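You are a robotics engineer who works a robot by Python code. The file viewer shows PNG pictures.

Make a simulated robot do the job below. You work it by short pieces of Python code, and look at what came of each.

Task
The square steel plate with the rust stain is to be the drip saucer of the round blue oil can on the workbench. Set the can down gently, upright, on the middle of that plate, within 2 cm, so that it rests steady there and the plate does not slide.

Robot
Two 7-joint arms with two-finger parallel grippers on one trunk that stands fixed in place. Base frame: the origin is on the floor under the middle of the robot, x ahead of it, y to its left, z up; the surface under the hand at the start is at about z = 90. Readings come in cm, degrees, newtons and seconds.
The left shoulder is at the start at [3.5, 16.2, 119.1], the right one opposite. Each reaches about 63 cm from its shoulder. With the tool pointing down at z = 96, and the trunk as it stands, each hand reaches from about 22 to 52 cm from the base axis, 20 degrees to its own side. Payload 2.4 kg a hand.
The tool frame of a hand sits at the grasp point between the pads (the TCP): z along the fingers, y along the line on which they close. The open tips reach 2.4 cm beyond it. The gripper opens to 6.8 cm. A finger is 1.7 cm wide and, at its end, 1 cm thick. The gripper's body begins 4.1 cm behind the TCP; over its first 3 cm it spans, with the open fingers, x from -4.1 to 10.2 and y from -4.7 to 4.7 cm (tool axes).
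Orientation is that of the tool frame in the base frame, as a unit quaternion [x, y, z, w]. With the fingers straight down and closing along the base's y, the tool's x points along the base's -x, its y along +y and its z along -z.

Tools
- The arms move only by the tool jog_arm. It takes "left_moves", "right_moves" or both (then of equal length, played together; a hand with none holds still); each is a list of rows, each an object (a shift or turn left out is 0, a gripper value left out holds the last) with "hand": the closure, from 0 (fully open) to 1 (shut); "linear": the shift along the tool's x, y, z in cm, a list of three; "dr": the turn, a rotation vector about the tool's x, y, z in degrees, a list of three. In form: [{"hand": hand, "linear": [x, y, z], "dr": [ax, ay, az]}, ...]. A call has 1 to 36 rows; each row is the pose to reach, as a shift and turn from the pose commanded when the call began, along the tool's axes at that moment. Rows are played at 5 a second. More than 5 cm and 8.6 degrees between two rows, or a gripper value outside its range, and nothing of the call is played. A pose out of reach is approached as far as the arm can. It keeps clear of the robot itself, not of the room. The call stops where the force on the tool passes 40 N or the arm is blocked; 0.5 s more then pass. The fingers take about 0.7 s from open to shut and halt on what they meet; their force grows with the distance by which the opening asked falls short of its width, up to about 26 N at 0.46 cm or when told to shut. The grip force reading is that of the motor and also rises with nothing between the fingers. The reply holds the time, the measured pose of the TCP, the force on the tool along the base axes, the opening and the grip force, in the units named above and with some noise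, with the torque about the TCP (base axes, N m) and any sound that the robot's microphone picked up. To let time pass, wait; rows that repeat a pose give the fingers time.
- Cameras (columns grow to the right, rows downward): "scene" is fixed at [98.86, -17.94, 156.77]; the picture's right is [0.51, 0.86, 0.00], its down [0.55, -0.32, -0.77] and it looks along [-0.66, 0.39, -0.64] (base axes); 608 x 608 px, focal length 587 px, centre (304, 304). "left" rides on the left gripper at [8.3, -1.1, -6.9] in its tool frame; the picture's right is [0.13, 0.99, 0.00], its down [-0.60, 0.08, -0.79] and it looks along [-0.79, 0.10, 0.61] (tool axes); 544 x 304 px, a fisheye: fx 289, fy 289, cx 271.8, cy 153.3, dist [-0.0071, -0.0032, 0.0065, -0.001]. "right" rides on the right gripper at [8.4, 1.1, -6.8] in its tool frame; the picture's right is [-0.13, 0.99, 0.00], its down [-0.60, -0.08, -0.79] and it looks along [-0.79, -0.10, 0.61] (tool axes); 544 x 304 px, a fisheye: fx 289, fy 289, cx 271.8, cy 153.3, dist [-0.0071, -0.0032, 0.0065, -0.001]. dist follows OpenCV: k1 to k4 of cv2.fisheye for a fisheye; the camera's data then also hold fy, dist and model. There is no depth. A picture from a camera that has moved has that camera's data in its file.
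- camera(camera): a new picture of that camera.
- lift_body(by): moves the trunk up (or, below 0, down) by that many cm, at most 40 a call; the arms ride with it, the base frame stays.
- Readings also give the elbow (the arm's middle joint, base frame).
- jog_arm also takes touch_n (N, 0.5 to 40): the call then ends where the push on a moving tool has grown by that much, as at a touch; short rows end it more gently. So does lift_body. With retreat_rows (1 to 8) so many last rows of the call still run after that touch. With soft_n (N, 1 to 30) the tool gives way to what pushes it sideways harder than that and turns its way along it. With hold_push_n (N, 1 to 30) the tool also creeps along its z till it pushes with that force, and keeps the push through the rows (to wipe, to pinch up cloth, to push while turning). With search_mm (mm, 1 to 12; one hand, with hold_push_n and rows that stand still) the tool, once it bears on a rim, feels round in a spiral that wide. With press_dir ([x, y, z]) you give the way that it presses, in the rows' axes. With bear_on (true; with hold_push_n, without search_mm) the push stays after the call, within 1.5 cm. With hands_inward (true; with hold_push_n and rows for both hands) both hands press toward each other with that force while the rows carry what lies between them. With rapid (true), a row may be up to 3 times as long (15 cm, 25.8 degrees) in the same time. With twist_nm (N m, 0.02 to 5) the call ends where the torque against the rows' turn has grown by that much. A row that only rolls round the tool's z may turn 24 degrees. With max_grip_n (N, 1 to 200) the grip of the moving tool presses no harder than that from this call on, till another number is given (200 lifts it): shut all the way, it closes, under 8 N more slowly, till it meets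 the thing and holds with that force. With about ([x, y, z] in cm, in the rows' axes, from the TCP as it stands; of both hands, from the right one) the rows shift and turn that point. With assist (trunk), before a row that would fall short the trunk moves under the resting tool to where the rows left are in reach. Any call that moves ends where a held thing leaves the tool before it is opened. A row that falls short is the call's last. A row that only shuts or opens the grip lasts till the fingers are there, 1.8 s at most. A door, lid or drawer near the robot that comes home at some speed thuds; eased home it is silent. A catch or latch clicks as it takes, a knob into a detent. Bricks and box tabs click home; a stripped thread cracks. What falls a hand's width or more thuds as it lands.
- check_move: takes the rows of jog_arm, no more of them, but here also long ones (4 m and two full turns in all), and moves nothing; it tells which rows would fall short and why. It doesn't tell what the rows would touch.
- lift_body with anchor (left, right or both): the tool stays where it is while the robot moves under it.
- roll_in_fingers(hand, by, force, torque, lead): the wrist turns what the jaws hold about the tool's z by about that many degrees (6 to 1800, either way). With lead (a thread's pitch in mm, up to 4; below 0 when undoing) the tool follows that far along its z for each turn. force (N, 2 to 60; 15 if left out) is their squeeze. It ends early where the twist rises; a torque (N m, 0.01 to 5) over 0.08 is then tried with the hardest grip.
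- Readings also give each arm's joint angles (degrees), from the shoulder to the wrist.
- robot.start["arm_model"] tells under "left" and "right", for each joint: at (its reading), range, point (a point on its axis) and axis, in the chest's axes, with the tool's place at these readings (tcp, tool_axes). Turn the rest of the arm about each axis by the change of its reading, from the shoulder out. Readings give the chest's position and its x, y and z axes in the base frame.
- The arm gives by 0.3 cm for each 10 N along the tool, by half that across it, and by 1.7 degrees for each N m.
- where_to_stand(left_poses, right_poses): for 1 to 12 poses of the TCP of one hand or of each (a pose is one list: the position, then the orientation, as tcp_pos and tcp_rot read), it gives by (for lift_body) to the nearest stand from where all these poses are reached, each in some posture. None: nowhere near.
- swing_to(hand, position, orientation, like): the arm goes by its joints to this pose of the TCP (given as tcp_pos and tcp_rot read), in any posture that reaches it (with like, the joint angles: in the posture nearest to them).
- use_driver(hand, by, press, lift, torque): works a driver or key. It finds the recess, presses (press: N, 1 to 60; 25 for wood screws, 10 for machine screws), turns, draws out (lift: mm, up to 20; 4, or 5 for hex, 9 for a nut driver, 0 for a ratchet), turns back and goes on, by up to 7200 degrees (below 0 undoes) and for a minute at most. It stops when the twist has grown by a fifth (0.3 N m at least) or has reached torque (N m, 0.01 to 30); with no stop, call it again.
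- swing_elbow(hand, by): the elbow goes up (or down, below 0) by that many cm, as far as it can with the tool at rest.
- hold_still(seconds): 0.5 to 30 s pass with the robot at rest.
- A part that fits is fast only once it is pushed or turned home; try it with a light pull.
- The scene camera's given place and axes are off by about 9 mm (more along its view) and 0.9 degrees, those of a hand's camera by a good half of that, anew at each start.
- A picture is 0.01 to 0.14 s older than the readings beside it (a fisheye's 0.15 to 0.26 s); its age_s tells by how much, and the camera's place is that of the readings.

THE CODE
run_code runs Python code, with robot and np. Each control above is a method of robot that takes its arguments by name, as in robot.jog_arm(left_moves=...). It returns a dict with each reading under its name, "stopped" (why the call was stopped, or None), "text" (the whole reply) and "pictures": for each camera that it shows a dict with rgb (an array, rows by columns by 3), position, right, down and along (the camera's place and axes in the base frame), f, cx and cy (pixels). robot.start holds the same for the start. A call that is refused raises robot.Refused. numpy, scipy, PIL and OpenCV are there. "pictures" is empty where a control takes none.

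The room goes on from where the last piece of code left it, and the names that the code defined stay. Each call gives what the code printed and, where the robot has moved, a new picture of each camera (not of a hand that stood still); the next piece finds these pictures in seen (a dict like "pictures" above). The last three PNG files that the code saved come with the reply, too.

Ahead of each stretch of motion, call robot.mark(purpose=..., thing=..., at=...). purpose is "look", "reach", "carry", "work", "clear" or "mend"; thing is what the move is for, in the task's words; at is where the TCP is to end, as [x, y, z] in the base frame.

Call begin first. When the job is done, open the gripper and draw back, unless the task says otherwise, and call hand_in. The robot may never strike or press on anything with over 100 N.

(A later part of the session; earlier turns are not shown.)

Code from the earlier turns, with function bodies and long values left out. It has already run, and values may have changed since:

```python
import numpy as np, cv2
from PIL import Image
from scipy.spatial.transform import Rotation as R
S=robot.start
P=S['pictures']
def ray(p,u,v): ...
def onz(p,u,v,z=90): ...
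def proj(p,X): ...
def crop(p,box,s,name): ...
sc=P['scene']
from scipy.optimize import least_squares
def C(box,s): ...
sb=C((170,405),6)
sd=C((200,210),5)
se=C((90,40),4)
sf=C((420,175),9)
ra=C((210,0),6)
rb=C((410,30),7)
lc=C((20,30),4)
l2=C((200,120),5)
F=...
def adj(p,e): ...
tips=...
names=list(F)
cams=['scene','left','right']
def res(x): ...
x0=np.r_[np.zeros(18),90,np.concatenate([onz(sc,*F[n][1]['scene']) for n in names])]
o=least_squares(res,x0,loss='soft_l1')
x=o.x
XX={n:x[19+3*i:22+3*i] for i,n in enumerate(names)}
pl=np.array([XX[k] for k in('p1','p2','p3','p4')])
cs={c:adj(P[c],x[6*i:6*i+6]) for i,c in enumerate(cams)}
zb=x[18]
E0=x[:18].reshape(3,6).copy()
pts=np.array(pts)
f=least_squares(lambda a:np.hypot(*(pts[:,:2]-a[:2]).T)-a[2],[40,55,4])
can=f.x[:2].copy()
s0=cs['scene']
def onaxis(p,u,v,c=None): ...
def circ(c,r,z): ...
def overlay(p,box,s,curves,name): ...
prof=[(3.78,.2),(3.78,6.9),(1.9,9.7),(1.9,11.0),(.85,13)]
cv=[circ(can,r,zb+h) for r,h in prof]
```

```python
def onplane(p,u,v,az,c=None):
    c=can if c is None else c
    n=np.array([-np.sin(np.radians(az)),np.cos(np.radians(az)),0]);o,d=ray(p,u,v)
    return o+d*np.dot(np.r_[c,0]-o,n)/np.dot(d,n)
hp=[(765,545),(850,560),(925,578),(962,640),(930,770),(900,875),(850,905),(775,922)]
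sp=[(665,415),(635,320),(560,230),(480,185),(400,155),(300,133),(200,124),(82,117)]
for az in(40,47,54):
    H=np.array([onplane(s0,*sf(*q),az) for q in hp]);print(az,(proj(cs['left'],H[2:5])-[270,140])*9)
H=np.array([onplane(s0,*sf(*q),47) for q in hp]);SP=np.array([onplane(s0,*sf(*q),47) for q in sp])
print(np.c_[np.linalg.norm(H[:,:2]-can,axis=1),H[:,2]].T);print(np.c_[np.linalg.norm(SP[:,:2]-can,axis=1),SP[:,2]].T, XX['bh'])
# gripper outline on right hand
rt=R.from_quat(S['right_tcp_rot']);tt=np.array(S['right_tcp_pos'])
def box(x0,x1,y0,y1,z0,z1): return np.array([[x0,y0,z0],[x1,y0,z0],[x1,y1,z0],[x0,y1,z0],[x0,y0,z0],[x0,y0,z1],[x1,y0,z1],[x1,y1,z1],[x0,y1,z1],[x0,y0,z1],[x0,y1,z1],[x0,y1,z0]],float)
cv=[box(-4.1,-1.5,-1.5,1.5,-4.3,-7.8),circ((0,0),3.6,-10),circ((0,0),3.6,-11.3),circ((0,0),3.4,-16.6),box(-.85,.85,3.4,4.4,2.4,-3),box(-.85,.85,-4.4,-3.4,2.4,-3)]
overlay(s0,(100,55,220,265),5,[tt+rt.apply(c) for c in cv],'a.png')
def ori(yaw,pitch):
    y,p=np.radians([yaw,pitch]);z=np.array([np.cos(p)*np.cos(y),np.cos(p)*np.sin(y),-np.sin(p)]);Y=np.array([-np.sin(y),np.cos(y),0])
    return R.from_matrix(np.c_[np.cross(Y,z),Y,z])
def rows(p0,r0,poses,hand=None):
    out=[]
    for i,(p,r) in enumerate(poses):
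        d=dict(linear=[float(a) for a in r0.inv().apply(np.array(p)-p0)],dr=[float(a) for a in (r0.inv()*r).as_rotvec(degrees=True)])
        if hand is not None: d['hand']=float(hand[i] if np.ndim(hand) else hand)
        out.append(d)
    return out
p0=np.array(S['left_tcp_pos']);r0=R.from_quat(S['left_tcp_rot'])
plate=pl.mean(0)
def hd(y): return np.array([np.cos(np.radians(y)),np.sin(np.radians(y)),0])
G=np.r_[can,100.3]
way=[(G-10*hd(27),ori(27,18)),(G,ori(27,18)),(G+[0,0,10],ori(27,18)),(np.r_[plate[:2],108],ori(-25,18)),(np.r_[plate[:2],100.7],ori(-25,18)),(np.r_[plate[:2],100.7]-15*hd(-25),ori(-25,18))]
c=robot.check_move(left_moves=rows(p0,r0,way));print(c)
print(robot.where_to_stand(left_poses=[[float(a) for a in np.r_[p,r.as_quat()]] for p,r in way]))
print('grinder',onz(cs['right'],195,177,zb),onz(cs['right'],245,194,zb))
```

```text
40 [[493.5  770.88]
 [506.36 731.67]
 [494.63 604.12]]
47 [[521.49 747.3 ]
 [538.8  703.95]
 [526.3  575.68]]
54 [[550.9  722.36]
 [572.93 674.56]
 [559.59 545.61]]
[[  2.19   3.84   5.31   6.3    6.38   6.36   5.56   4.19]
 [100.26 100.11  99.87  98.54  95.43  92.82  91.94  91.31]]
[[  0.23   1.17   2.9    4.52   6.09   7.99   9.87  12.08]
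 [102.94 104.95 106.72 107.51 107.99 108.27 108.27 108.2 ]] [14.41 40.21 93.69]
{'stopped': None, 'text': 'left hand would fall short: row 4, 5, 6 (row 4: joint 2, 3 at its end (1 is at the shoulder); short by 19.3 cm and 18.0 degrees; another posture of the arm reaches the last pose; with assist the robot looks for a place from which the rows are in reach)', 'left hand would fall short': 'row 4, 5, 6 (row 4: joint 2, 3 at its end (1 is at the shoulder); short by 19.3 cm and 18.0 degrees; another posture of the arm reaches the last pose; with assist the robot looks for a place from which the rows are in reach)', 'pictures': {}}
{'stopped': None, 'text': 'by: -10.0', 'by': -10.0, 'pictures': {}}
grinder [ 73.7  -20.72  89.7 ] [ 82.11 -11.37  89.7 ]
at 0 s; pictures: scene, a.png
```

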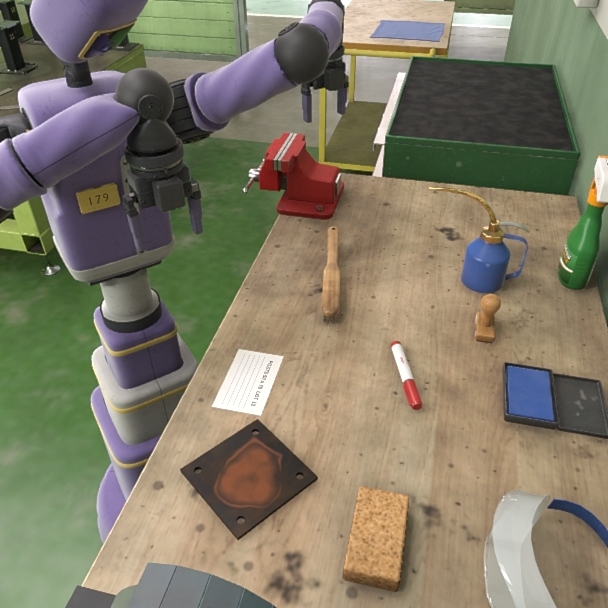

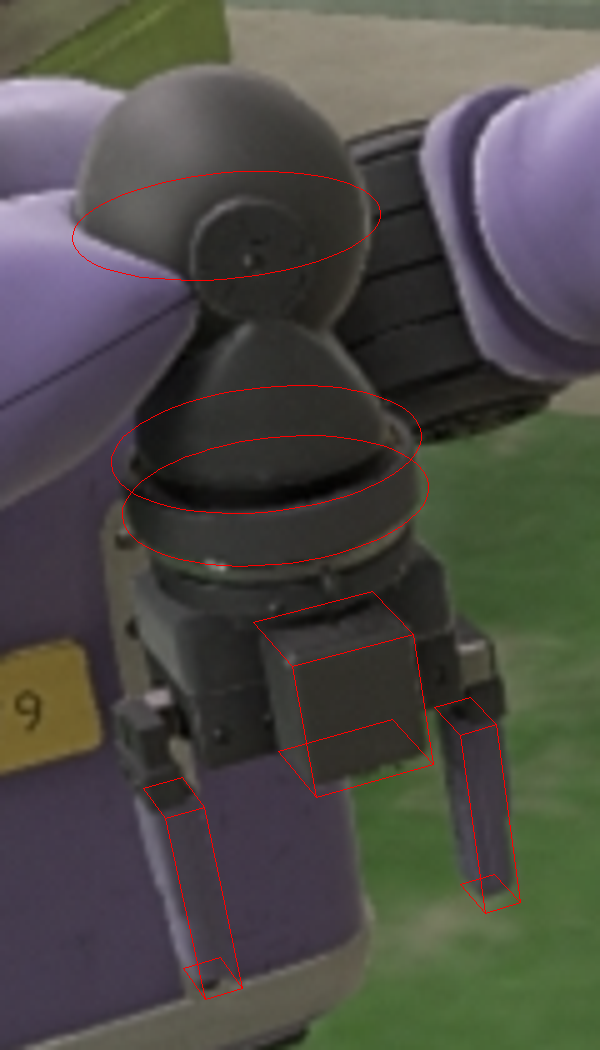

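```python
AM=S['arm_model']
def chest(rd): return np.array(rd['chest position']),np.array(rd['chest axes']).T
CH=chest(S)
def fk(q,h='left',ch=None):
    ch=CH if ch is None else ch
    m=AM[h];Rm=np.eye(3);t=np.zeros(3);pts=[]
    for i in range(7):
        p=np.array(m['point'][i]);pts.append(Rm@p+t)
        r=R.from_rotvec(np.array(m['axis'][i])*np.radians(q[i]-m['at'][i])).as_matrix()
        t=t+Rm@(p-r@p);Rm=Rm@r
    tcp=Rm@np.array(m['tcp'])+t;A=Rm@np.array(m['tool_axes']).T
    return ch[0]+ch[1]@tcp,R.from_matrix(ch[1]@A),ch[0]+np.array(pts)@ch[1].T
q0=np.array(S['left_joint angles']);print(fk(q0)[0],fk(q0)[1].as_quat(),fk(q0)[2])
lim=np.array(AM['left']['range'])
def ik(p,r,qi,w=.002,ch=None):
    def rs(q):
        a,b,_=fk(q,ch=ch);return np.r_[a-p,(r*b.inv()).as_rotvec(degrees=True)*.3,w*(q-qi)]
    o=least_squares(rs,np.clip(qi,lim[:,0]+.1,lim[:,1]-.1),bounds=(lim[:,0],lim[:,1]),max_nfev=60)
    return o.x,np.linalg.norm(o.fun[:6])
np.set_printoptions(precision=1,suppress=True,linewidth=160)
rng=np.random.default_rng(0)
for k in(0,1,4):
    print('pose',k);L=[]
    for i in range(30):
        q,e=ik(*way[k],rng.uniform(lim[:,0],lim[:,1]))
        if e<.1:L.append(q)
    for q in sorted(L,key=lambda q:q[2]): print(q,fk(q)[2][3])
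```

```text
[  3.8   44.38 114.83] [0. 1. 0. 0.] [[  3.51  10.16 119.13]
 [  3.51  16.27 119.14]
 [  8.94  19.54 122.51]
 [ 20.08  29.28 130.76]
 [ 15.77  35.36 131.84]
 [  3.75  44.34 131.44]
 [  3.76  44.35 125.94]]
pose 0
[ 136.   122.5 -139.8   95.8 -163.6   14.4 -126.3] [ -3.6  37.3 109.9]
[ 133.2  120.8 -139.7   95.9    9.   -14.    63.4] [ -3.5  37.7 110.7]
[ 125.4  116.5 -138.4   95.9  -10.7  -14.1   89. ] [ -3.2  38.5 112.7]
[ 169.3  147.  -130.5   95.8 -129.3   38.4  163.4] [  0.5  31.  100.3]
[  81.7  104.4 -115.6   95.9  -46.2  -24.8  143.9] [ -0.3  40.  118.8]
[ -35.9  119.3  -40.6   95.8  -45.4  -56.1 -172. ] [ 11.5  38.  125.7]
[-46.3  59.   40.3  95.8  10.1 -14.   61.9] [ -3.5  37.6 110.6]
[ -37.7   53.2   40.4   95.8 -149.1   16.9 -146.6] [ -3.5  36.4 108.1]
[ -27.    45.3   42.5   95.8 -134.6   24.  -172. ] [ -2.7  34.5 104.7]
[ -27.    45.4   42.5   95.8 -134.6   24.  -172. ] [ -2.7  34.5 104.8]
[ -27.    45.3   42.5   95.8 -134.6   24.1 -172. ] [ -2.7  34.5 104.7]
[-66.   68.5  45.4  95.8 -29.8 -16.7 115. ] [ -2.4  39.2 114.9]
[-66.   68.5  45.4  95.8 150.   16.6 -64.8] [ -2.4  39.2 114.9]
[-66.   68.5  45.4  95.9 -29.6 -16.7 114.8] [ -2.4  39.2 114.9]
[ -11.8   33.8   48.9   95.8 -129.3   37.4  164.8] [  0.2  31.2 100.6]
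[ -5.8  29.6  52.3  95.8  50.1 -42.9 -22.2] [ 1.9 29.9 99.4]
[  -1.1   26.6   55.1   95.8 -130.9   47.1  152.7] [ 3.4 28.9 98.6]
[ 11.7  19.6  63.5  95.8  44.5 -57.9 -39.9] [ 7.8 26.5 97.8]
[ 30.6  13.   77.2  95.8  34.7 -71.1 -57.5] [14.4 24.2 99.2]
[  57.9   11.9   98.    95.8 -164.    83.6   95.9] [ 21.9  23.7 105.5]
[  57.9   11.9   98.    95.8 -164.    83.6   95.9] [ 21.9  23.7 105.5]
[ 95.8  26.5 124.9  95.8 164.   83.6  54.2] [ 24.   28.9 118.5]
[170.   71.3 130.1  95.8 130.2  44.4  -5.9] [  6.5  39.6 124.3]
[163.2  69.3 133.5  95.8 130.9  46.9  -2.9] [  7.5  39.3 124.8]
[ 123.8   46.9  138.    95.8  -36.6  -69.1 -155.4] [ 17.5  34.9 125. ]
pose 1
[ 100.6   77.1 -143.2   59.8  115.6   19.6    3. ] [ 10.6  39.2 117.9]
[  73.4   80.8 -105.    60.   -65.   -13.6  172. ] [  9.2  39.5 116.3]
[  72.6   80.8 -104.    60.   -65.2  -13.4  172. ] [  9.2  39.5 116.3]
[ 65.8  81.  -95.2  59.8 -65.7 -12.3 170.5] [  9.   39.5 116. ]
[ 47.7  80.6 -72.1  59.8 -64.4  -9.5 163.9] [  8.5  39.5 115.1]
[ 46.9  80.6 -71.   59.8 -64.1  -9.4 163.4] [  8.5  39.5 115.1]
[ 30.5  78.9 -48.7  59.8 122.9   6.1 -29.7] [  8.   39.4 114.1]
[  15.6   74.   -23.2   59.7 -164.     3.  -113.8] [  7.5  39.  112.2]
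[  15.5   73.9  -23.    59.7 -164.     3.  -113.8] [  7.5  39.  112.2]
[ 14.9  73.6 -21.7  59.8  22.9  -3.2  58.5] [  7.4  38.9 112.1]
[  11.9   70.4  -12.8   59.6 -124.9    5.4 -159.6] [  7.3  38.6 111. ]
[-66.  117.2  -3.3  60.3 126.3  33.5  21. ] [ 14.5  37.6 120.4]
[ 16.1  48.8  24.5  59.8  59.8 -26.8 -25.4] [  9.1  35.  105.1]
[ 17.3  47.3  26.9  59.7  58.6 -28.4 -27.5] [  9.5  34.6 104.8]
[  31.9   33.2   50.7   59.8 -137.1   43.5  131.8] [ 14.   31.1 103.3]
[ 38.3  29.4  59.6  59.8  36.3 -48.2 -56. ] [ 15.9  30.  103.7]
[ 54.5  24.2  80.8  59.8  19.8 -56.  -74.5] [ 19.9  28.4 106.4]
[ 75.9  25.7 108.2  59.8  -2.4 -59.3 -99. ] [ 22.8  28.9 112.1]
[ 88.   31.  124.3  59.8 164.   57.2  66.2] [ 22.7  30.4 115.8]
[ 88.   31.  124.3  59.8 164.   57.2  66.1] [ 22.7  30.4 115.8]
[ 88.   31.  124.3  59.8 164.   57.2  66.1] [ 22.7  30.4 115.8]
[ 102.9   43.3  147.    59.8  -34.5  -49.3 -134.7] [ 20.1  33.7 119.6]
[102.9  43.2 147.   59.8 145.6  49.3  45.3] [ 20.1  33.7 119.6]
pose 4
[ 102.8    4.8 -147.    71.8  164.    33.4  -25.8] [ 27.5  16.8 120.8]
[ 101.5    6.7 -143.6   71.7  164.    32.7  -29.7] [ 27.5  17.5 120.3]
[  94.3   13.8 -127.4   71.9  -12.2  -30.2  129.3] [ 27.3  20.  117.9]
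[ 79.1  20.2 -99.4  71.9  -3.6 -27.7  93.9] [ 26.   22.1 112.9]
[ 74.1  20.6 -90.7  71.9  -0.5 -27.6  82.9] [ 25.5  22.2 111.3]
[ 68.5  20.2 -81.1  71.9   2.9 -27.7  70.7] [ 24.8  22.1 109.6]
[ 61.   18.2 -67.7  71.8   7.5 -28.4  53.7] [ 23.8  21.4 107.3]
[ 56.8  16.3 -60.1  71.9   9.8 -29.1  44. ] [ 23.2  20.8 106.1]
[ 51.7  12.9 -50.   71.8  12.5 -30.4  31.2] [ 22.4  19.6 104.5]
[  46.     6.8  -36.6   71.6 -164.    32.4 -166.5] [ 21.2  17.5 102.9]
[  44.8    5.2  -33.8   71.7 -164.    33.  -169.8] [ 21.   17.  102.6]
[  44.7    5.   -33.3   71.7 -164.    33.1 -170.3] [ 20.9  16.9 102.5]
[ 44.1   4.1 -31.9  71.8  15.7 -33.5   8.3] [ 20.8  16.6 102.4]
[  44.1    4.1  -31.9   71.7 -164.    33.4 -172. ] [ 20.8  16.6 102.4]
[  44.1    4.1  -31.9   71.7 -164.    33.4 -172. ] [ 20.8  16.6 102.4]
[ 42.9   2.1 -28.5  71.8  16.  -34.2   4.1] [ 20.5  15.9 102.1]
[ 42.9   2.  -28.3  71.8  16.  -34.2   3.7] [ 20.5  15.9 102.1]
[ 41.9   0.1 -25.1  71.8  16.2 -34.8  -0.2] [ 20.2  15.2 101.8]
[ 40.9  -2.3 -21.3  71.8  16.4 -35.6  -4.9] [ 19.9  14.3 101.6]
[ 39.4  -6.7 -14.6  71.8  16.4 -37.  -13. ] [ 19.5  12.8 101.4]
[ 38.4 -12.3  -6.5  71.8  16.  -38.8 -22.6] [ 19.   10.9 101.5]
[  38.3  -13.    -5.4   71.8 -164.    38.9  156.1] [ 18.9  10.6 101.5]
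[  38.2  -15.    -2.5   71.7 -164.    39.4  152.6] [ 18.8  10.  101.6]
[  38.2  -15.5   -1.8   71.7 -164.    39.6  151.7] [ 18.8   9.8 101.7]
at 0 s; pictures: none, as the robot has not moved
```

```python
a=onz(s0,*se(748,697),zb);b=onz(s0,*se(968,718),zb);c_=onz(s0,*se(1018,585),zb);print(a,b,c_)
mid=(b+c_)/2;azv=np.degrees(np.arctan2(*(b-a)[[1,0]]));print(mid,azv)
jt=onplane(s0,*se(785,424),45.5,mid[:2]);hub=onplane(s0,*se(640,530),45.5,mid[:2]);print('jaw top',jt,'hub',hub)
print('jaw near',onz(s0,*se(700,475),jt[2]),onz(s0,*se(800,487),jt[2]),'far',onz(s0,*se(815,373),jt[2]),'handle end',onz(s0,*se(620,600),hub[2]))
print('brush',onz(s0,*sd(668,85),93.7),onz(s0,*sd(650,515),93.7))
st=onz(s0,485,333,zb+.5);print('stamp',st,onaxis(s0,491,294,st[:2]))
crop(sc,(235,120,355,225),8,'a.png')
```

```text
[-2.7 36.5 89.7] [ 5.7 45.7 89.7] [-5.5 56.7 89.7]
[ 0.1 51.2 89.7] 47.45391210687675
jaw top [ -8.4  42.6 102.2] hub [-14.6  36.3  94.9]
jaw near [ -5.2  35.5 102.2] [ -1.2  39.3 102.2] far [-13.5  47.5 102.2] handle end [-7.7 31.5 94.9]
brush [13.9 40.6 93.7] [36.2 25.  93.7]
stamp [50.9 46.7 90.2] [50.5 46.3 98.4]
at 0 s; pictures: a.png
```

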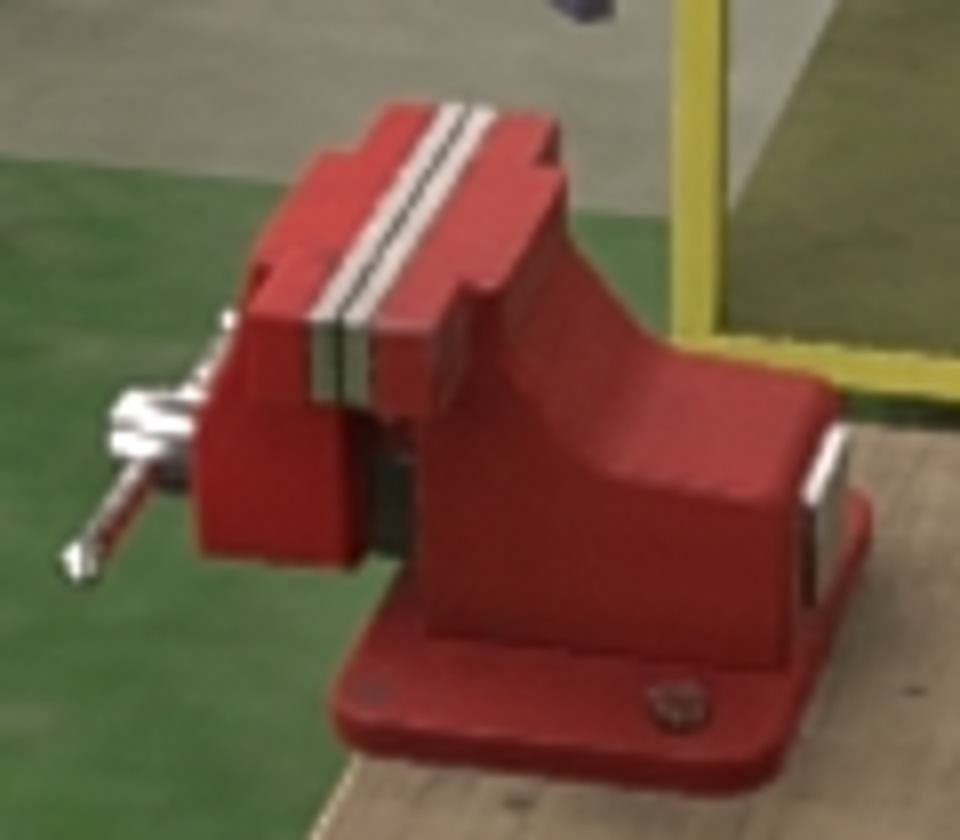

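```python
from scipy.spatial import cKDTree
def seg(a,b,n): return np.linspace(a,b,n)
def grid(x0,x1,y0,y1,z0,z1,s=.6):
    return np.stack(np.meshgrid(*[np.linspace(a,b,max(2,int(abs(b-a)/s)+1)) for a,b in((x0,x1),(y0,y1),(z0,z1))]),-1).reshape(-1,3)
HAND=np.vstack([grid(-.85,.85,3.4,4.4,-4,2.4),grid(-.85,.85,-4.4,-3.4,-4,2.4),grid(-4.1,-1.5,-1.5,1.5,-7.8,-4.1),grid(-2,3,-4.7,4.7,-8,-4.1),grid(3,10.4,-3.7,2,-9.5,-5)]+[circ((0,0),3.6,z) for z in np.arange(-19,-8,.7)])
def canpts(c,az,z0):
    u=np.r_[hd(az)]
    rr=np.r_[np.linalg.norm(SP[:,:2]-can,axis=1)];t=np.linspace(0,7,40)
    s=np.r_[c,0]-np.interp(t,range(8),rr)[:,None]*u+np.c_[np.zeros((40,2)),np.interp(t,range(8),SP[:,2])-zb+z0]
    h=np.r_[c,0]+np.interp(t,range(8),np.linalg.norm(H[:,:2]-can,axis=1))[:,None]*u+np.c_[np.zeros((40,2)),np.interp(t,range(8),H[:,2])-zb+z0]
    b=np.vstack([circ(c,np.interp(z,[0,6.9,9.7,9.8,11.1,11.2,13],[3.8,3.8,1.8,2,2,.9,.9]),z0+z) for z in np.arange(0,13,.35)])
    return s,h,b
s_,h_,b_=canpts(can,47,zb)
Rv=R.from_euler('z',45.5,degrees=True)
OB=dict(spout=s_,handle=h_,body=b_,brush=np.vstack([seg([13.5,41+d,93.9],[37,24.5+d,93.9],40) for d in(-2,0,2)]),
 vise=np.vstack([Rv.apply(grid(-5,4,-7,7,90,102.5,1.5))+[-8.4,42.6,0],Rv.apply(grid(0,12.5,-4,4,90,97,1.5))+[-8.4,42.6,0]]),stamp=grid(49,53,44,49,90,98.5,1),
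 righthand=tt+rt.apply(HAND))
T={k:cKDTree(v) for k,v in OB.items()}
def clear(q,ch=None):
    p,r,pts=fk(q,ch=ch);hp=p+r.apply(HAND);arm=np.vstack([seg(pts[1],pts[3],10),seg(pts[3],pts[5],10)]);rad=np.r_[np.full(10,5.5),np.linspace(5.5,3.6,10)]
    d={k:min(t.query(hp)[0].min(),(t.query(arm)[0]-rad).min()) for k,t in T.items()};d['bench']=min(hp[:,2].min(),(arm[:,2]-rad).min())-zb
    return d
def minclear(qs):
    ds=[clear(q) for q in qs];return {k:round(float(min(d[k] for d in ds)),1) for k in ds[0]}
for back,z in((14,102),(17,103),(19,105)):
  for like in([30.6,13,77,96,35,-71,-57],[45,12,90,96,25,-78,-72],[58,12,98,96,16,-83,-84]):
    pp=np.r_[can,z]-back*hd(27);q1,e=ik(pp,ori(27,18),np.array(like,float))
    qs=seg(q0,q1,25);tr=np.array([fk(q)[0] for q in qs])
    dev=cKDTree(seg(p0,pp,50)).query(tr)[0].max()
    print(back,z,q1,fk(q1)[2][3],'dev',round(dev,1),minclear(qs))
print(tr[::3])
for yaw,pit in((27,18),(25,20),(27,15)):
    ds=[]
    for b in np.linspace(15,-.5,32):
        hp=G-b*hd(yaw)+ori(yaw,pit).apply(HAND);ds.append([T[k].query(hp)[0].min() for k in('spout','handle','body','brush')]+[hp[:,2].min()-zb])
    print(yaw,pit,np.min(ds,0))
```

```text
14 102 [ 26.8  10.6  80.4 108.   37.2 -79.5 -53.5] [13.  23.2 98.1] dev 21.4 {'spout': 1.4, 'handle': 13.2, 'body': 9.2, 'brush': 2.0, 'vise': 10.0, 'stamp': 17.9, 'righthand': 14.7, 'bench': 2.9}
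14 102 [ 43.7   9.3  90.9 108.   27.  -89.  -68.6] [ 18.4  22.7 101.4] dev 20.3 {'spout': 2.4, 'handle': 13.1, 'body': 9.1, 'brush': 2.0, 'vise': 10.0, 'stamp': 17.9, 'righthand': 14.4, 'bench': 4.0}
14 102 [ 57.1  10.5  99.3 108.   17.2 -94.4 -81.8] [ 21.8  23.2 105.1] dev 19.3 {'spout': 3.1, 'handle': 13.1, 'body': 9.0, 'brush': 2.0, 'vise': 9.9, 'stamp': 17.9, 'righthand': 14.3, 'bench': 4.0}
17 103 [ 24.3   9.3  83.7 115.6  40.2 -85.2 -51.2] [12.  22.7 97.5] dev 20.4 {'spout': 1.9, 'handle': 16.2, 'body': 12.2, 'brush': 1.7, 'vise': 8.1, 'stamp': 20.6, 'righthand': 14.6, 'bench': 2.3}
17 103 [ 42.    8.8  93.4 115.6  29.4 -96.  -66.6] [ 17.9  22.5 100.8] dev 19.4 {'spout': 2.5, 'handle': 16.1, 'body': 12.1, 'brush': 1.7, 'vise': 8.3, 'stamp': 20.7, 'righthand': 14.4, 'bench': 5.0}
17 103 [  56.1   10.6  101.   115.6   18.8 -102.2  -80.4] [ 21.5  23.2 104.7] dev 18.5 {'spout': 3.2, 'handle': 16.1, 'body': 12.0, 'brush': 1.7, 'vise': 8.3, 'stamp': 20.7, 'righthand': 14.3, 'bench': 5.0}
19 105 [ 23.5  10.5  85.5 121.6  41.6 -91.3 -47.3] [11.6 23.2 97.5] dev 19.9 {'spout': 3.5, 'handle': 18.7, 'body': 14.8, 'brush': 2.9, 'vise': 7.5, 'stamp': 22.9, 'righthand': 14.7, 'bench': 2.3}
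19 105 [  42.    10.4   94.   121.6   30.1 -102.9  -63.2] [ 17.7  23.2 101. ] dev 19.1 {'spout': 3.8, 'handle': 18.6, 'body': 14.7, 'brush': 2.9, 'vise': 7.7, 'stamp': 23.0, 'righthand': 14.5, 'bench': 5.8}
19 105 [  56.7   12.2  100.4  121.6   18.5 -109.3  -77.9] [ 21.5  23.9 105.1] dev 18.2 {'spout': 4.1, 'handle': 18.5, 'body': 14.6, 'brush': 2.9, 'vise': 7.7, 'stamp': 23.0, 'righthand': 14.5, 'bench': 7.0}
[[  3.8  44.4 114.8]
 [ -1.4  47.  115.3]
 [ -4.2  50.2 118.7]
 [ -3.3  53.6 123.2]
 [  1.7  56.7 126.2]
 [  9.1  58.4 125.6]
 [ 16.5  57.8 120.9]
 [ 21.5  54.5 113.2]
 [ 22.7  48.4 105. ]]
27 18 [0.5 2.2 0.9 0.9 2.3]
25 20 [0.3 2.  0.9 0.9 2.5]
27 15 [0.8 2.2 1.  1.4 1.8]
at 0 s; pictures: none, as the robot has not moved
```

```python
out=[]
for back in(18,20,22):
 for z in(105,107):
  for yaw in(25,35,45):
   for pit in(14,25):
    for like in([45,12,90,96,25,-78,-72],[58,12,98,96,16,-83,-84]):
     pp=np.r_[can,z]-back*hd(25);q1,e=ik(pp,ori(yaw,pit),np.array(like,float))
     qs=seg(q0,q1,17);tr=np.array([fk(q)[0] for q in qs])
     dev=cKDTree(seg(p0,pp,50)).query(tr)[0].max();m=minclear(qs);L=np.linalg.norm(np.diff(tr,axis=0),axis=1).sum()
     if min(m.values())>3.5: out.append((round(L,1),round(dev,1),back,z,yaw,pit,q1,fk(q1)[2][3],[m[k] for k in('spout','brush','vise','bench')]))
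for o_ in sorted(out,key=lambda a:a[0])[:25]: print(*o_)
def gpose(c,z,yaw,pit,short=1.0):
    r=ori(yaw,pit);return np.r_[c,z]-r.apply([0,0,short]),r
for yaw,pit in((27,14),(24,14),(24,16),(21,15)):
    ds=[];g,r=gpose(can,100.2,yaw,pit)
    for b in np.linspace(15,0,32):
        hp=g-b*hd(yaw)+r.apply(HAND);ds.append([T[k].query(hp)[0].min() for k in('spout','handle','body','brush')]+[hp[:,2].min()-zb])
    print(yaw,pit,np.min(ds,0))
```

```text
51.5 14.3 22 107 45 14 [ 61.9   4.5 102.8 135.9  16.9 -98.3 -75.7] [ 23.4  20.7 106.3] [7.1, 4.2, 9.4, 8.4]
52.5 15.0 20 107 45 14 [ 63.3   3.2 100.2 132.4  14.4 -93.2 -76.1] [ 23.8  20.2 106.8] [5.2, 4.4, 9.5, 8.4]
53.4 15.4 22 107 45 14 [ 47.3   2.1  96.1 135.9  23.4 -92.8 -60.8] [ 19.8  19.7 101.7] [7.1, 4.2, 9.4, 6.5]
54.8 16.2 20 107 45 14 [ 49.    1.5  93.1 132.4  20.2 -88.6 -61.4] [ 20.4  19.5 102.3] [5.2, 4.4, 9.7, 7.1]
55.4 16.0 22 107 35 14 [  58.5   11.5  103.6  131.1   21.3 -110.   -75.7] [ 22.   23.5 105.5] [7.6, 4.2, 7.4, 8.4]
55.9 15.3 22 105 45 25 [ 61.4   5.2  98.7 134.4   4.  -99.9 -74.4] [ 23.3  21.  106.2] [7.5, 3.8, 9.5, 8.0]
56.4 16.7 20 107 35 14 [  59.8   10.1  100.8  127.9   18.9 -105.1  -76.2] [ 22.5  23.  105.9] [5.7, 4.3, 8.2, 8.4]
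56.5 16.8 22 107 35 14 [  43.3    8.6   97.9  131.1   31.7 -102.7  -60.5] [ 18.1  22.4 101. ] [7.3, 4.2, 7.4, 5.8]
56.9 16.1 20 105 45 25 [ 62.9   4.1  96.4 130.7   1.6 -94.9 -74. ] [ 23.7  20.6 106.8] [6.1, 3.8, 9.6, 8.0]
57.3 16.2 22 107 45 25 [  62.9    7.    94.5  135.9    0.3 -103.   -72.6] [ 23.6  21.8 107. ] [7.2, 5.8, 9.6, 10.0]
57.5 17.4 18 107 35 14 [  61.1    9.1   98.5  124.4   16.6 -100.3  -76.5] [ 22.9  22.6 106.4] [3.7, 4.8, 9.4, 8.4]
57.9 17.6 20 107 35 14 [ 44.9   8.1  94.6 127.9  28.5 -98.7 -61.3] [ 18.8  22.2 101.5] [5.7, 4.3, 8.2, 6.3]
58.0 16.8 18 105 45 25 [ 64.3   3.4  94.5 126.7  -0.6 -90.1 -73.4] [ 24.1  20.3 107.4] [4.7, 4.1, 9.7, 8.0]
58.3 16.9 20 107 45 25 [ 64.4   5.7  92.4 132.2  -2.  -97.9 -72.1] [ 24.   21.2 107.6] [5.3, 5.8, 9.7, 10.0]
58.8 16.7 22 105 45 25 [ 47.    3.8  92.4 134.4  11.6 -97.8 -59. ] [ 19.7  20.5 101.9] [6.6, 3.8, 9.7, 6.7]
59.2 18.0 22 107 25 14 [  46.9   15.9  101.4  124.7   33.4 -115.   -66.9] [ 18.4  25.3 102.6] [7.3, 4.2, 6.2, 7.4]
59.4 18.4 18 107 35 14 [ 46.6   7.8  91.8 124.4  25.5 -94.7 -62. ] [ 19.4  22.1 102. ] [3.7, 4.8, 9.4, 6.8]
59.4 18.2 22 107 25 14 [  40.3   14.8   99.2  124.7   38.9 -110.9  -60.9] [ 16.6  24.9 100.9] [7.2, 4.2, 6.2, 5.7]
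59.5 16.9 22 105 35 25 [  57.1   11.5   99.3  130.     9.5 -110.8  -75.4] [ 21.7  23.6 105.2] [7.1, 3.8, 8.5, 8.0]
59.9 18.4 20 107 25 14 [  57.2   16.6  101.4  121.8   22.7 -114.9  -76.7] [ 21.1  25.6 105.6] [6.1, 4.3, 7.2, 8.4]
60.2 17.6 20 105 45 25 [ 48.8   3.4  89.6 130.7   8.5 -93.6 -58.9] [ 20.4  20.3 102.4] [5.2, 3.8, 9.8, 7.2]
60.4 17.7 22 107 45 25 [  48.5    6.6   89.   135.9    8.6 -101.8  -57. ] [ 20.1  21.6 102.6] [7.1, 5.8, 9.7, 7.3]
60.6 17.7 20 105 35 25 [  58.6   10.4   96.8  126.6    7.1 -106.1  -75.2] [ 22.3  23.1 105.7] [5.7, 3.8, 9.2, 8.0]
60.7 17.7 22 107 35 25 [  58.8   13.5   95.5  131.5    6.5 -113.9  -73.5] [ 22.   24.4 106. ] [7.5, 5.8, 8.7, 10.0]
60.8 19.0 20 107 25 14 [  42.    14.3   96.   121.8   35.7 -107.1  -61.9] [ 17.3  24.7 101.3] [5.8, 4.3, 7.2, 6.1]
27 14 [1.8 2.7 1.1 0.6 1.9]
24 14 [1.8 2.6 1.1 1.2 1.9]
24 16 [1.6 2.5 1.1 0.8 2.2]
21 15 [1.7 2.4 1.1 1.6 2. ]
at 0 s; pictures: none, as the robot has not moved
```

```python
pp=np.r_[can,107]-20*hd(24);rp=ori(38,14)
q1,e=ik(pp,rp,np.array([58,8,99,129,18,-100,-72.]))
mc=minclear(seg(q0,q1,30));print(q1,e,mc)
assert min(mc.values())>3.5
fl=lambda v:[float(a) for a in v]
robot.mark(purpose='reach',thing='round blue oil can',at=fl(gpose(can,100.2,24,14)[0]))
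rd=robot.swing_to(hand='left',position=fl(pp),orientation=fl(rp.as_quat()),like=fl(q1))
print(rd['text'])
```

```text
[  57.5    8.4   99.4  128.7   19.6 -100.8  -72.9] 4.9843605410047036e-05 {'spout': 5.5, 'handle': 19.8, 'body': 16.0, 'brush': 4.4, 'vise': 8.6, 'stamp': 24.3, 'righthand': 14.0, 'bench': 8.4}
t: 4.2
left_tcp_pos: [21.51, 48.91, 107.14]
left_tcp_rot: [-0.256, 0.746, 0.199, 0.581]
left_wrist_force: [-0.1, -1.0, -0.8]
left_ft_torque: [-0.02, 0.0, -0.02]
left_gripper_width: 6.81
left_grip_force: 0.0
left_joint angles: [65.7, 10.8, 102.9, 129.4, 14.3, -104.9, -81.2]
left_elbow: [23.59, 23.11, 107.88]
right_tcp_pos: [32.82, 1.36, 116.46]
right_tcp_rot: [0.001, 1.0, 0.0, -0.001]
right_wrist_force: [-0.7, -0.1, 0.5]
right_ft_torque: [0.0, 0.0, 0.01]
right_gripper_width: 6.81
right_grip_force: 0.1
right_joint angles: [104.6, 11.7, -70.5, 89.5, -78.6, 111.5, -98.2]
right_elbow: [26.91, -18.88, 124.57]
trunk travel left (down, up): [-40.4, 44.5]
chest position: [2.03, 0.26, 119.25]
chest axes: [[0.9978, -0.0001, -0.0655], [0.0, 1.0, -0.0018], [0.0655, 0.0018, 0.9978]]
at 4 s; pictures: scene, left
```

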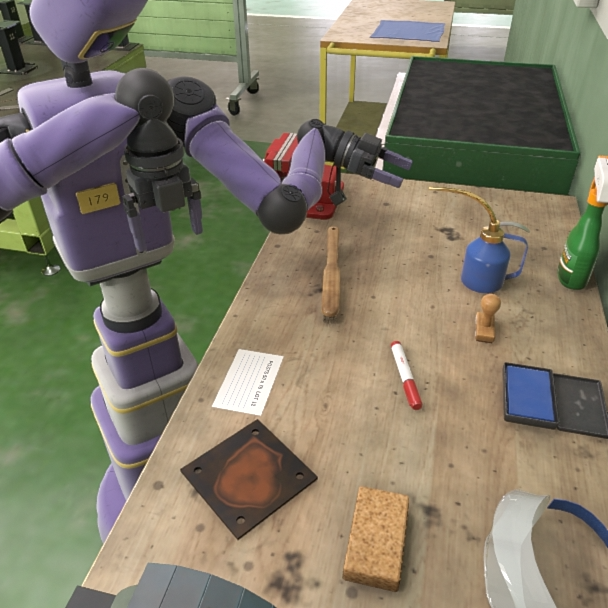

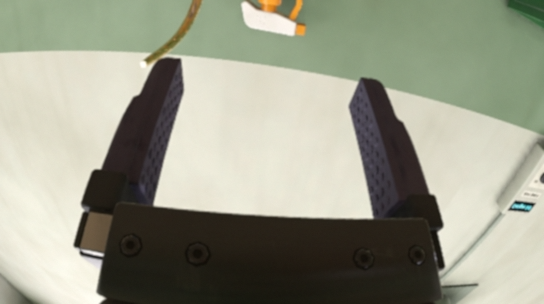

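```python
np.set_printoptions(precision=2,suppress=True,linewidth=160)
def adjL(p,rd):
    r=R.from_quat(rd['left_tcp_rot'])*r0.inv()
    return adj(p,np.r_[r.apply(E0[1,:3]),r.apply(E0[1,3:])])
def tri(rs):
    A=sum(np.eye(3)-np.outer(d,d) for o,d in rs);b=sum((np.eye(3)-np.outer(d,d))@o for o,d in rs);X=np.linalg.solve(A,b)
    return X,[round(float(np.linalg.norm(np.cross(X-o,d))),2) for o,d in rs]
L1=seen['left'];S1=seen['scene'];rd1=rd
for L in(L1,adjL(L1,rd)): print(tri([ray(L,143,65),ray(s0,*sf(82,117))]))
s1=adj(S1,E0[0]);p1=np.array(rd['left_tcp_pos']);r1=R.from_quat(rd['left_tcp_rot'])
GV=[box(-4.1,-1.5,-1.5,1.5,-4.3,-7.8),circ((0,0),3.6,-10),circ((0,0),3.6,-11.3),box(-.85,.85,3.4,4.4,2.4,-3),box(-.85,.85,-4.4,-3.4,2.4,-3),np.array([[8.3,-1.1,-6.9]]),np.array([[10.2,-1.1,-6.]])]
overlay(s1,(290,110,450,240),7,[p1+r1.apply(c) for c in GV],'a.png')
overlay(L1,(60,0,460,260),3,[p1+r1.apply(c) for c in GV[3:5]]+[s_],'b.png')
g,rg=gpose(can,100.2,24,14)
for py in(-15,-25,-35,-45):
    gp,rpl=gpose(plate[:2],100.6,py,14)
    way=[(g-8*hd(24),rg),(g,rg),(g+[0,0,10],rg),(gp+[0,0,6],rpl),(gp,rpl),(gp-14*hd(py),rpl)]
    print(py,robot.check_move(left_moves=rows(p1,r1,way))['text'])
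```

```text
(array([ 32.07,  47.71, 107.9 ]), [0.65, 0.65])
(array([ 31.45,  48.29, 107.62]), [0.51, 0.51])
-15 every row is in reach
-25 every row is in reach
-35 every row is in reach
-45 every row is in reach
at 4 s; pictures: scene, a.png, b.png
```

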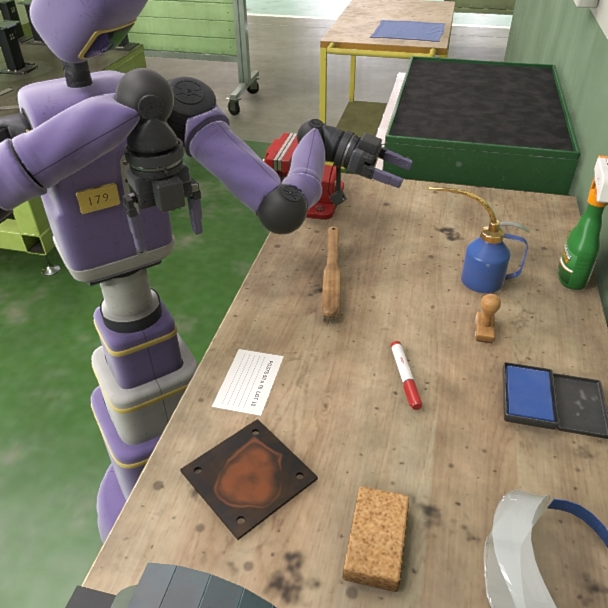

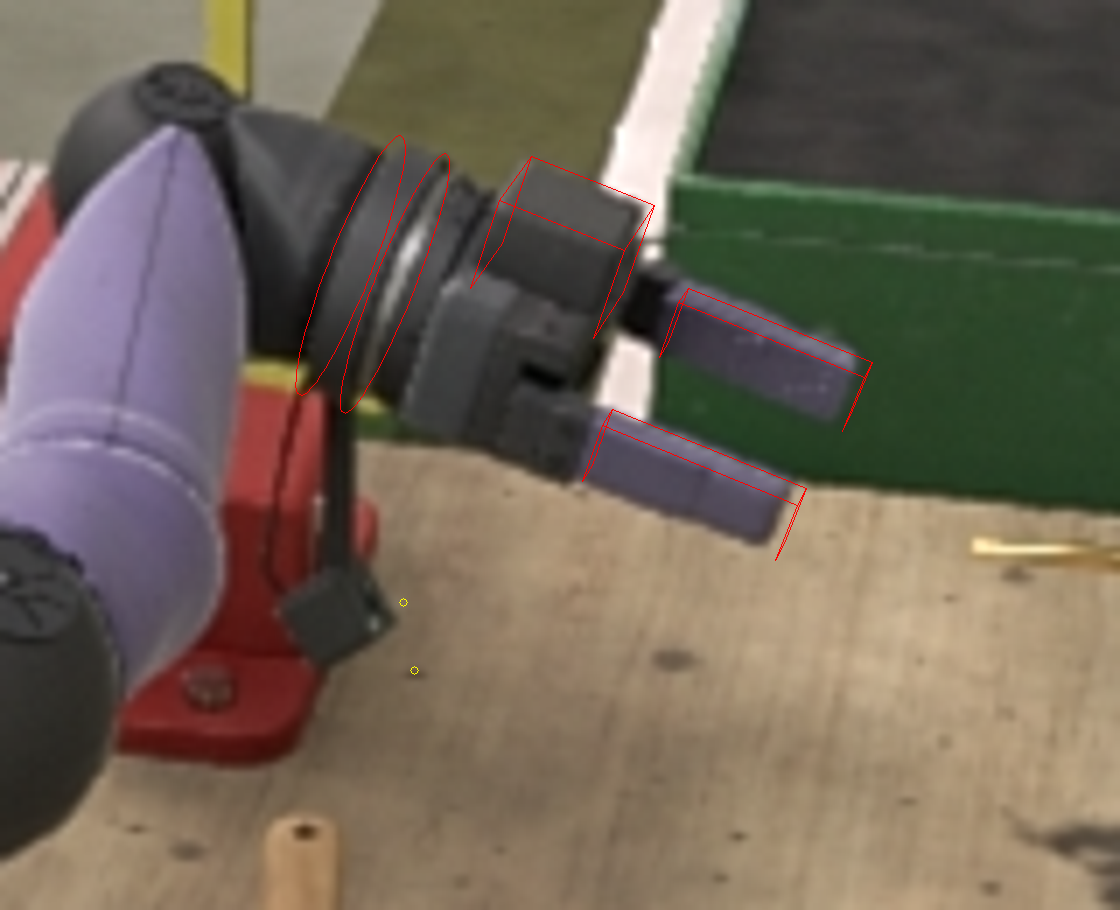

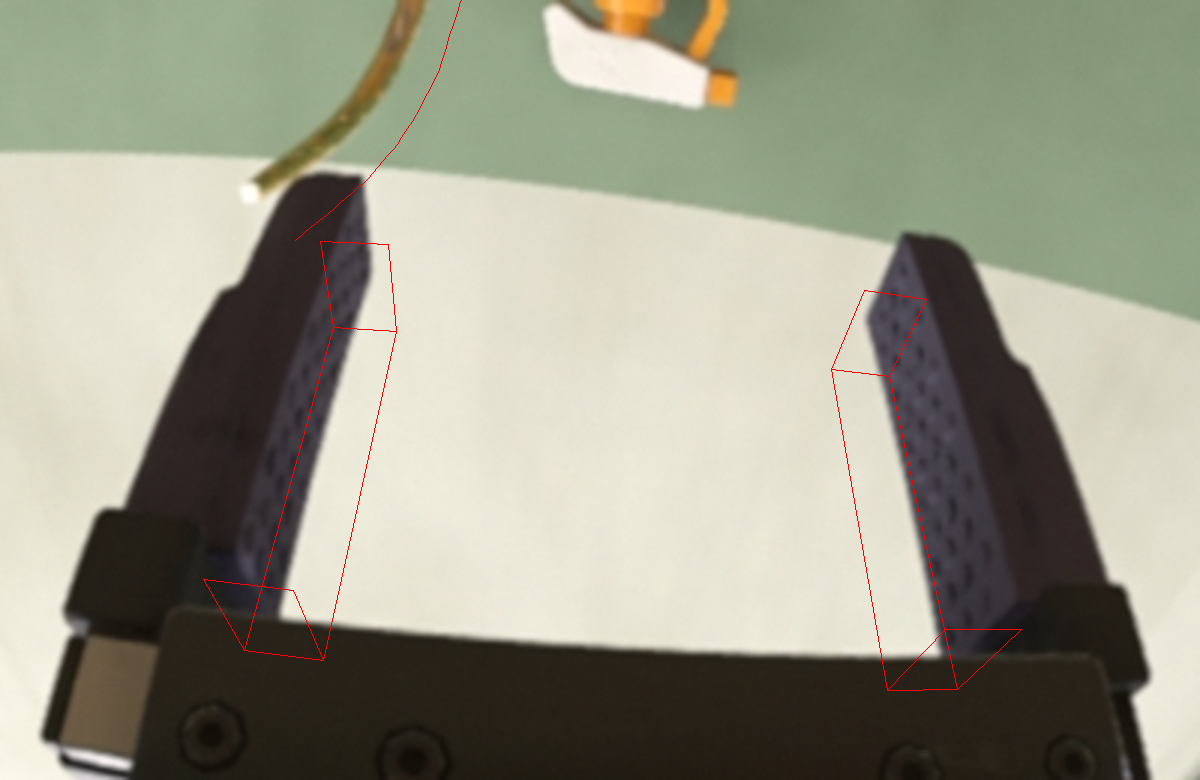

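```python
print({a:b for a,b in L1.items() if a!='rgb'}); print(r1.inv().apply(L1['position']-p1))
tp=np.array([[.85,-3.4,2.4],[.85,3.4,2.4]])
print(proj(P['left'],p0+r0.apply(tp)),proj(L1,p1+r1.apply(tp)),proj(P['right'],tt+rt.apply(tp)))
Ln=robot.camera(camera='left')['pictures']['left']
crop(Ln,(120,0,400,130),4,'a.png');crop(S1,(548,145,608,235),9,'b.png');crop(S1,(360,135,440,205),12,'c.png')
```

```text
{'position': array([ 15.17,  42.76, 100.65]), 'right': array([-0.64,  0.76, -0.13]), 'down': array([-0.54, -0.32,  0.78]), 'along': array([0.55, 0.56, 0.61]), 'f': 289.0, 'cx': 271.8, 'cy': 153.3, 'fy': 289.0, 'dist': array([-0.01, -0.  ,  0.01, -0.  ]), 'model': 'fisheye', 'age_s': 0.153}
[ 8.44 -0.96 -6.92]
[[191.01  76.68]
 [351.84  92.63]] [[189.3   81.29]
 [348.13  96.67]] [[194.15  98.56]
 [353.88  83.16]]
at 4 s; pictures: a.png, b.png, c.png
```

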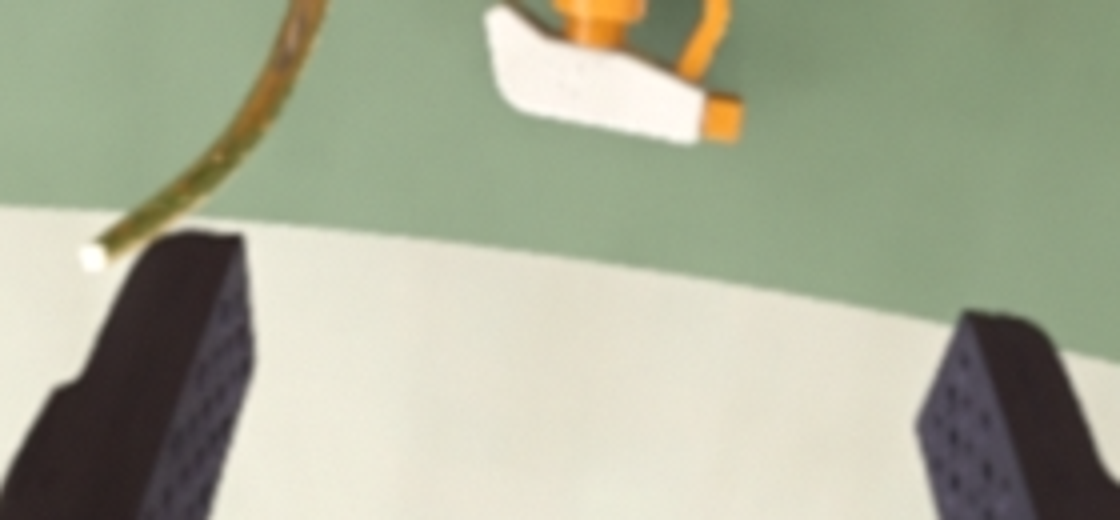

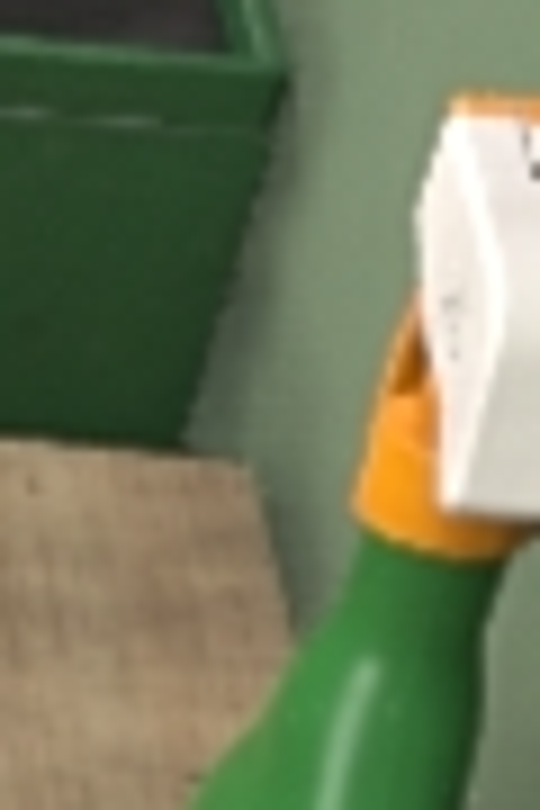

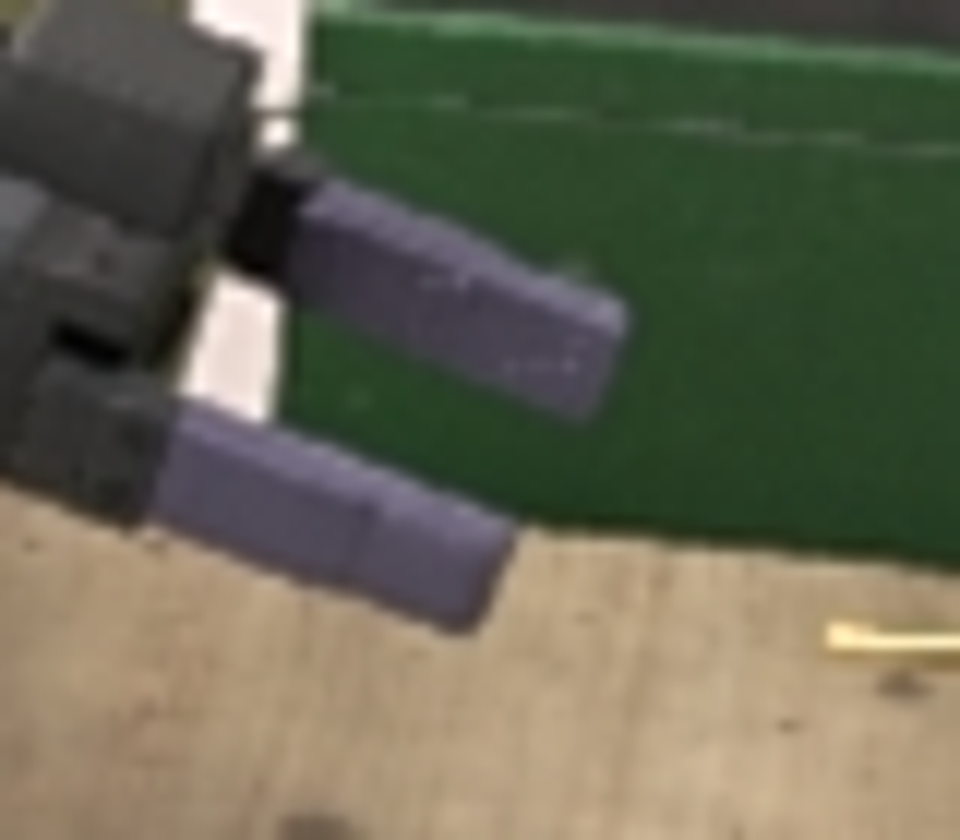

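```python
la=C((120,0),4);sg=C((360,135),12)
views={'scene':(P['scene'],0),'left':(P['left'],1),'right':(P['right'],2),'L1':(L1,1)}
def adjc(p,e):
    B=np.array([p[k] for k in('right','down','along')]).T
    return adj(p,np.r_[B@e[:3],B@e[3:6]])
def toolof(p,h):
    B=np.array([p[k] for k in('right','down','along')]).T
    B0=np.array([P[h][k] for k in('right','down','along')]).T
    r=R.from_matrix(B@B0.T)*R.from_quat(S[h+'_tcp_rot'])
    return p['position']-r.apply([8.3,-1.1,-6.9] if h=='left' else [8.4,1.1,-6.8]),r
F['tip']=(None,dict(scene=sf(82,117),L1=la(92,256)))
names=list(F)
def res2(x,wp=1.0):
    e=x[:18].reshape(3,6);cs={k:adjc(p,e[i]) for k,(p,i) in views.items()}
    r=list(e[0,:3]/[.5,.5,.9])+list(e[0,3:]/.55)
    for i in(1,2): r+=list(e[i,:3]/wp)+list(e[i,3:]/.5)
    zb=x[18];hw,hg,tz=x[19:22];r+=[(hw-.85)/.07,(hg-3.4)/.15,(tz-2.35)/.15]
    for i,n in enumerate(names):
        X=x[22+3*i:25+3*i]; dz,ob=F[n]
        if dz is not None: r.append((X[2]-zb-(0.4 if dz=='pl' else 0))/.08)
        for c,uv in ob.items(): r+=list((proj(cs[c],X)[0]-uv)/(.5 if c!='L1' else 1.5))
    for X,uv in tips: r+=list((proj(cs['scene'],X)[0]-uv)/1.5)
    t,rr=toolof(L1,'left')
    for q,uv in(([hw,-hg,tz],la(243,234)),([-hw,-hg,tz],la(256,362)),([hw,hg,tz],la(965,309)),([-hw,hg,tz],la(915,426))): r+=list((proj(cs['L1'],t+rr.apply(q))[0]-uv)/1.)
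    for q,uv in(([hw,hg,tz],sg(588,425)),([-hw,hg,tz],sg(628,330)),([-hw,-hg,tz],sg(520,520)),([hw,-hg-.8,tz-.1],sg(472,637))): r+=list((proj(cs['scene'],t+rr.apply(q))[0]-uv)/.7)
    t,rr=toolof(P['right'],'right')
    for q,uv in(([hw,-hg,tz],(186,73)),([hw,hg,tz],(371.5,53.5))): r+=list((proj(cs['right'],t+rr.apply(q))[0]-uv)/1.5)
    return np.array(r)
def canfit(cs,zb):
    pts=np.array([onz(cs['scene'],*sf(*q),zb+.2) for q in[(372,945),(400,990),(450,1030),(520,1055),(590,1062),(680,1048),(730,1015)]]+[onz(cs['left'],*l2(*q),zb+.2) for q in[(455,212),(490,187),(550,173),(600,181),(635,205)]])
    return least_squares(lambda a:np.hypot(*(pts[:,:2]-a[:2]).T)-a[2],[40,55,4]).x
x0=np.r_[np.zeros(18),90,.85,3.4,2.35,np.concatenate([XX.get(n,[31.5,48,108]) for n in names])]
for wp in(.4,1.5):
    o=least_squares(res2,x0,loss='soft_l1',args=(wp,));x=o.x;E=x[:18].reshape(3,6)
    cs2={k:adjc(p,E[i]) for k,(p,i) in views.items()};X2={n:x[22+3*i:25+3*i] for i,n in enumerate(names)}
    pl2=np.array([X2[k] for k in('p1','p2','p3','p4')])
    print(wp,o.cost,'\n',E,x[18:22],np.abs(o.fun).max(),'can',canfit(cs2,x[18]),'plate',pl2.mean(0),np.linalg.norm(pl2-np.roll(pl2,1,0),axis=1),'tip',X2['tip'])
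```

```text
0.4 19.957458134006764 
 [[ 0.17 -0.03  0.02  0.53  0.49  1.06]
 [ 0.08  0.51  1.14 -0.06 -0.1   0.07]
 [-0.34  0.82  1.54  0.17  0.21  0.31]] [90.02  0.83  3.52  2.35] 3.855629944360779 can [40.51 56.42  3.78] plate [55.38 -0.41 90.46] [12.94 12.9  12.88 12.96] tip [ 32.07  47.94 108.18]
1.5 13.491395365279153 
 [[ 0.16 -0.04  0.11  0.53  0.51  1.03]
 [ 0.09  0.52  1.19 -0.04 -0.11  0.04]
 [-0.35  0.84  1.59  0.23  0.28  0.31]] [90.03  0.82  3.5   2.32] 1.994476074748737 can [40.47 56.41  3.78] plate [55.36 -0.38 90.47] [12.93 12.89 12.86 12.94] tip [ 32.04  47.94 108.18]
at 4 s; pictures: none, as the robot has not moved
```

```python
zb=x[18];can=canfit(cs2,zb)[:2];plate=pl2.mean(0);s0=cs2['scene']
zc=np.mean([onaxis(s0,*sf(*q))[2] for q in[(541,548),(745,580),(550,500),(757,525)]]);print('collar z',zc)
H=np.array([onplane(s0,*sf(*q),45.2) for q in [(765,545),(850,560),(925,578),(962,640),(930,770),(900,875),(850,905),(775,922)]]);SP=np.array([onplane(s0,*sf(*q),45.2) for q in sp])
s_,h_,b_=canpts(can,45.2,zb)
OB.update(spout=s_,handle=h_,body=b_)
for k in('brush','vise','stamp'): OB[k]=OB[k]+[.8,-.6,.3]
T={k:cKDTree(v) for k,v in OB.items()}
from scipy.spatial.transform import Slerp
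from math import comb
def bez(Ps,t):
    n=len(Ps)-1;return sum(comb(n,i)*t**i*(1-t)**(n-i)*np.array(p,float) for i,p in enumerate(Ps))
def ease(n): 
    t=np.arange(1,n+1)/n;return t*t*(3-2*t)
GY,GP=23,14
g,rg=gpose(can,zc,GY,GP);pre=g-6.5*hd(GY)+[0,0,.2]
cp,cr=pp.copy(),rp
sl=Slerp([0,1],R.concatenate([cr,rg]))
path=[(bez([cp,cp+2.5*hd(GY)+[0,0,-3.5],pre-5*hd(GY),pre],t),sl(t)) for t in ease(10)]
q=np.array(rd['left_joint angles']);qs=[]
for p,r in path: q,e=ik(p,r,q);qs.append(q)
mc=minclear(qs);print(mc,q)
assert min(mc.values())>1.7
robot.mark(purpose='reach',thing='round blue oil can',at=fl(g))
rd=robot.jog_arm(left_moves=rows(cp,cr,path));print(rd['text'],pre)
cp,cr=path[-1]
```

```text
collar z 100.4089989485546
{'spout': 3.6, 'handle': 7.5, 'body': 3.5, 'brush': 1.7, 'vise': 7.3, 'stamp': 12.5, 'righthand': 14.5, 'bench': 1.9} [ 63.14  16.23 100.83  85.68  15.23 -82.01 -91.56]
Traceback (most recent call last):
  File "code15", line 23, in <module>
    assert min(mc.values())>1.7
           ^^^^^^^^^^^^^^^^^^^^
AssertionError
at 4 s; pictures: none, as the robot has not moved
```

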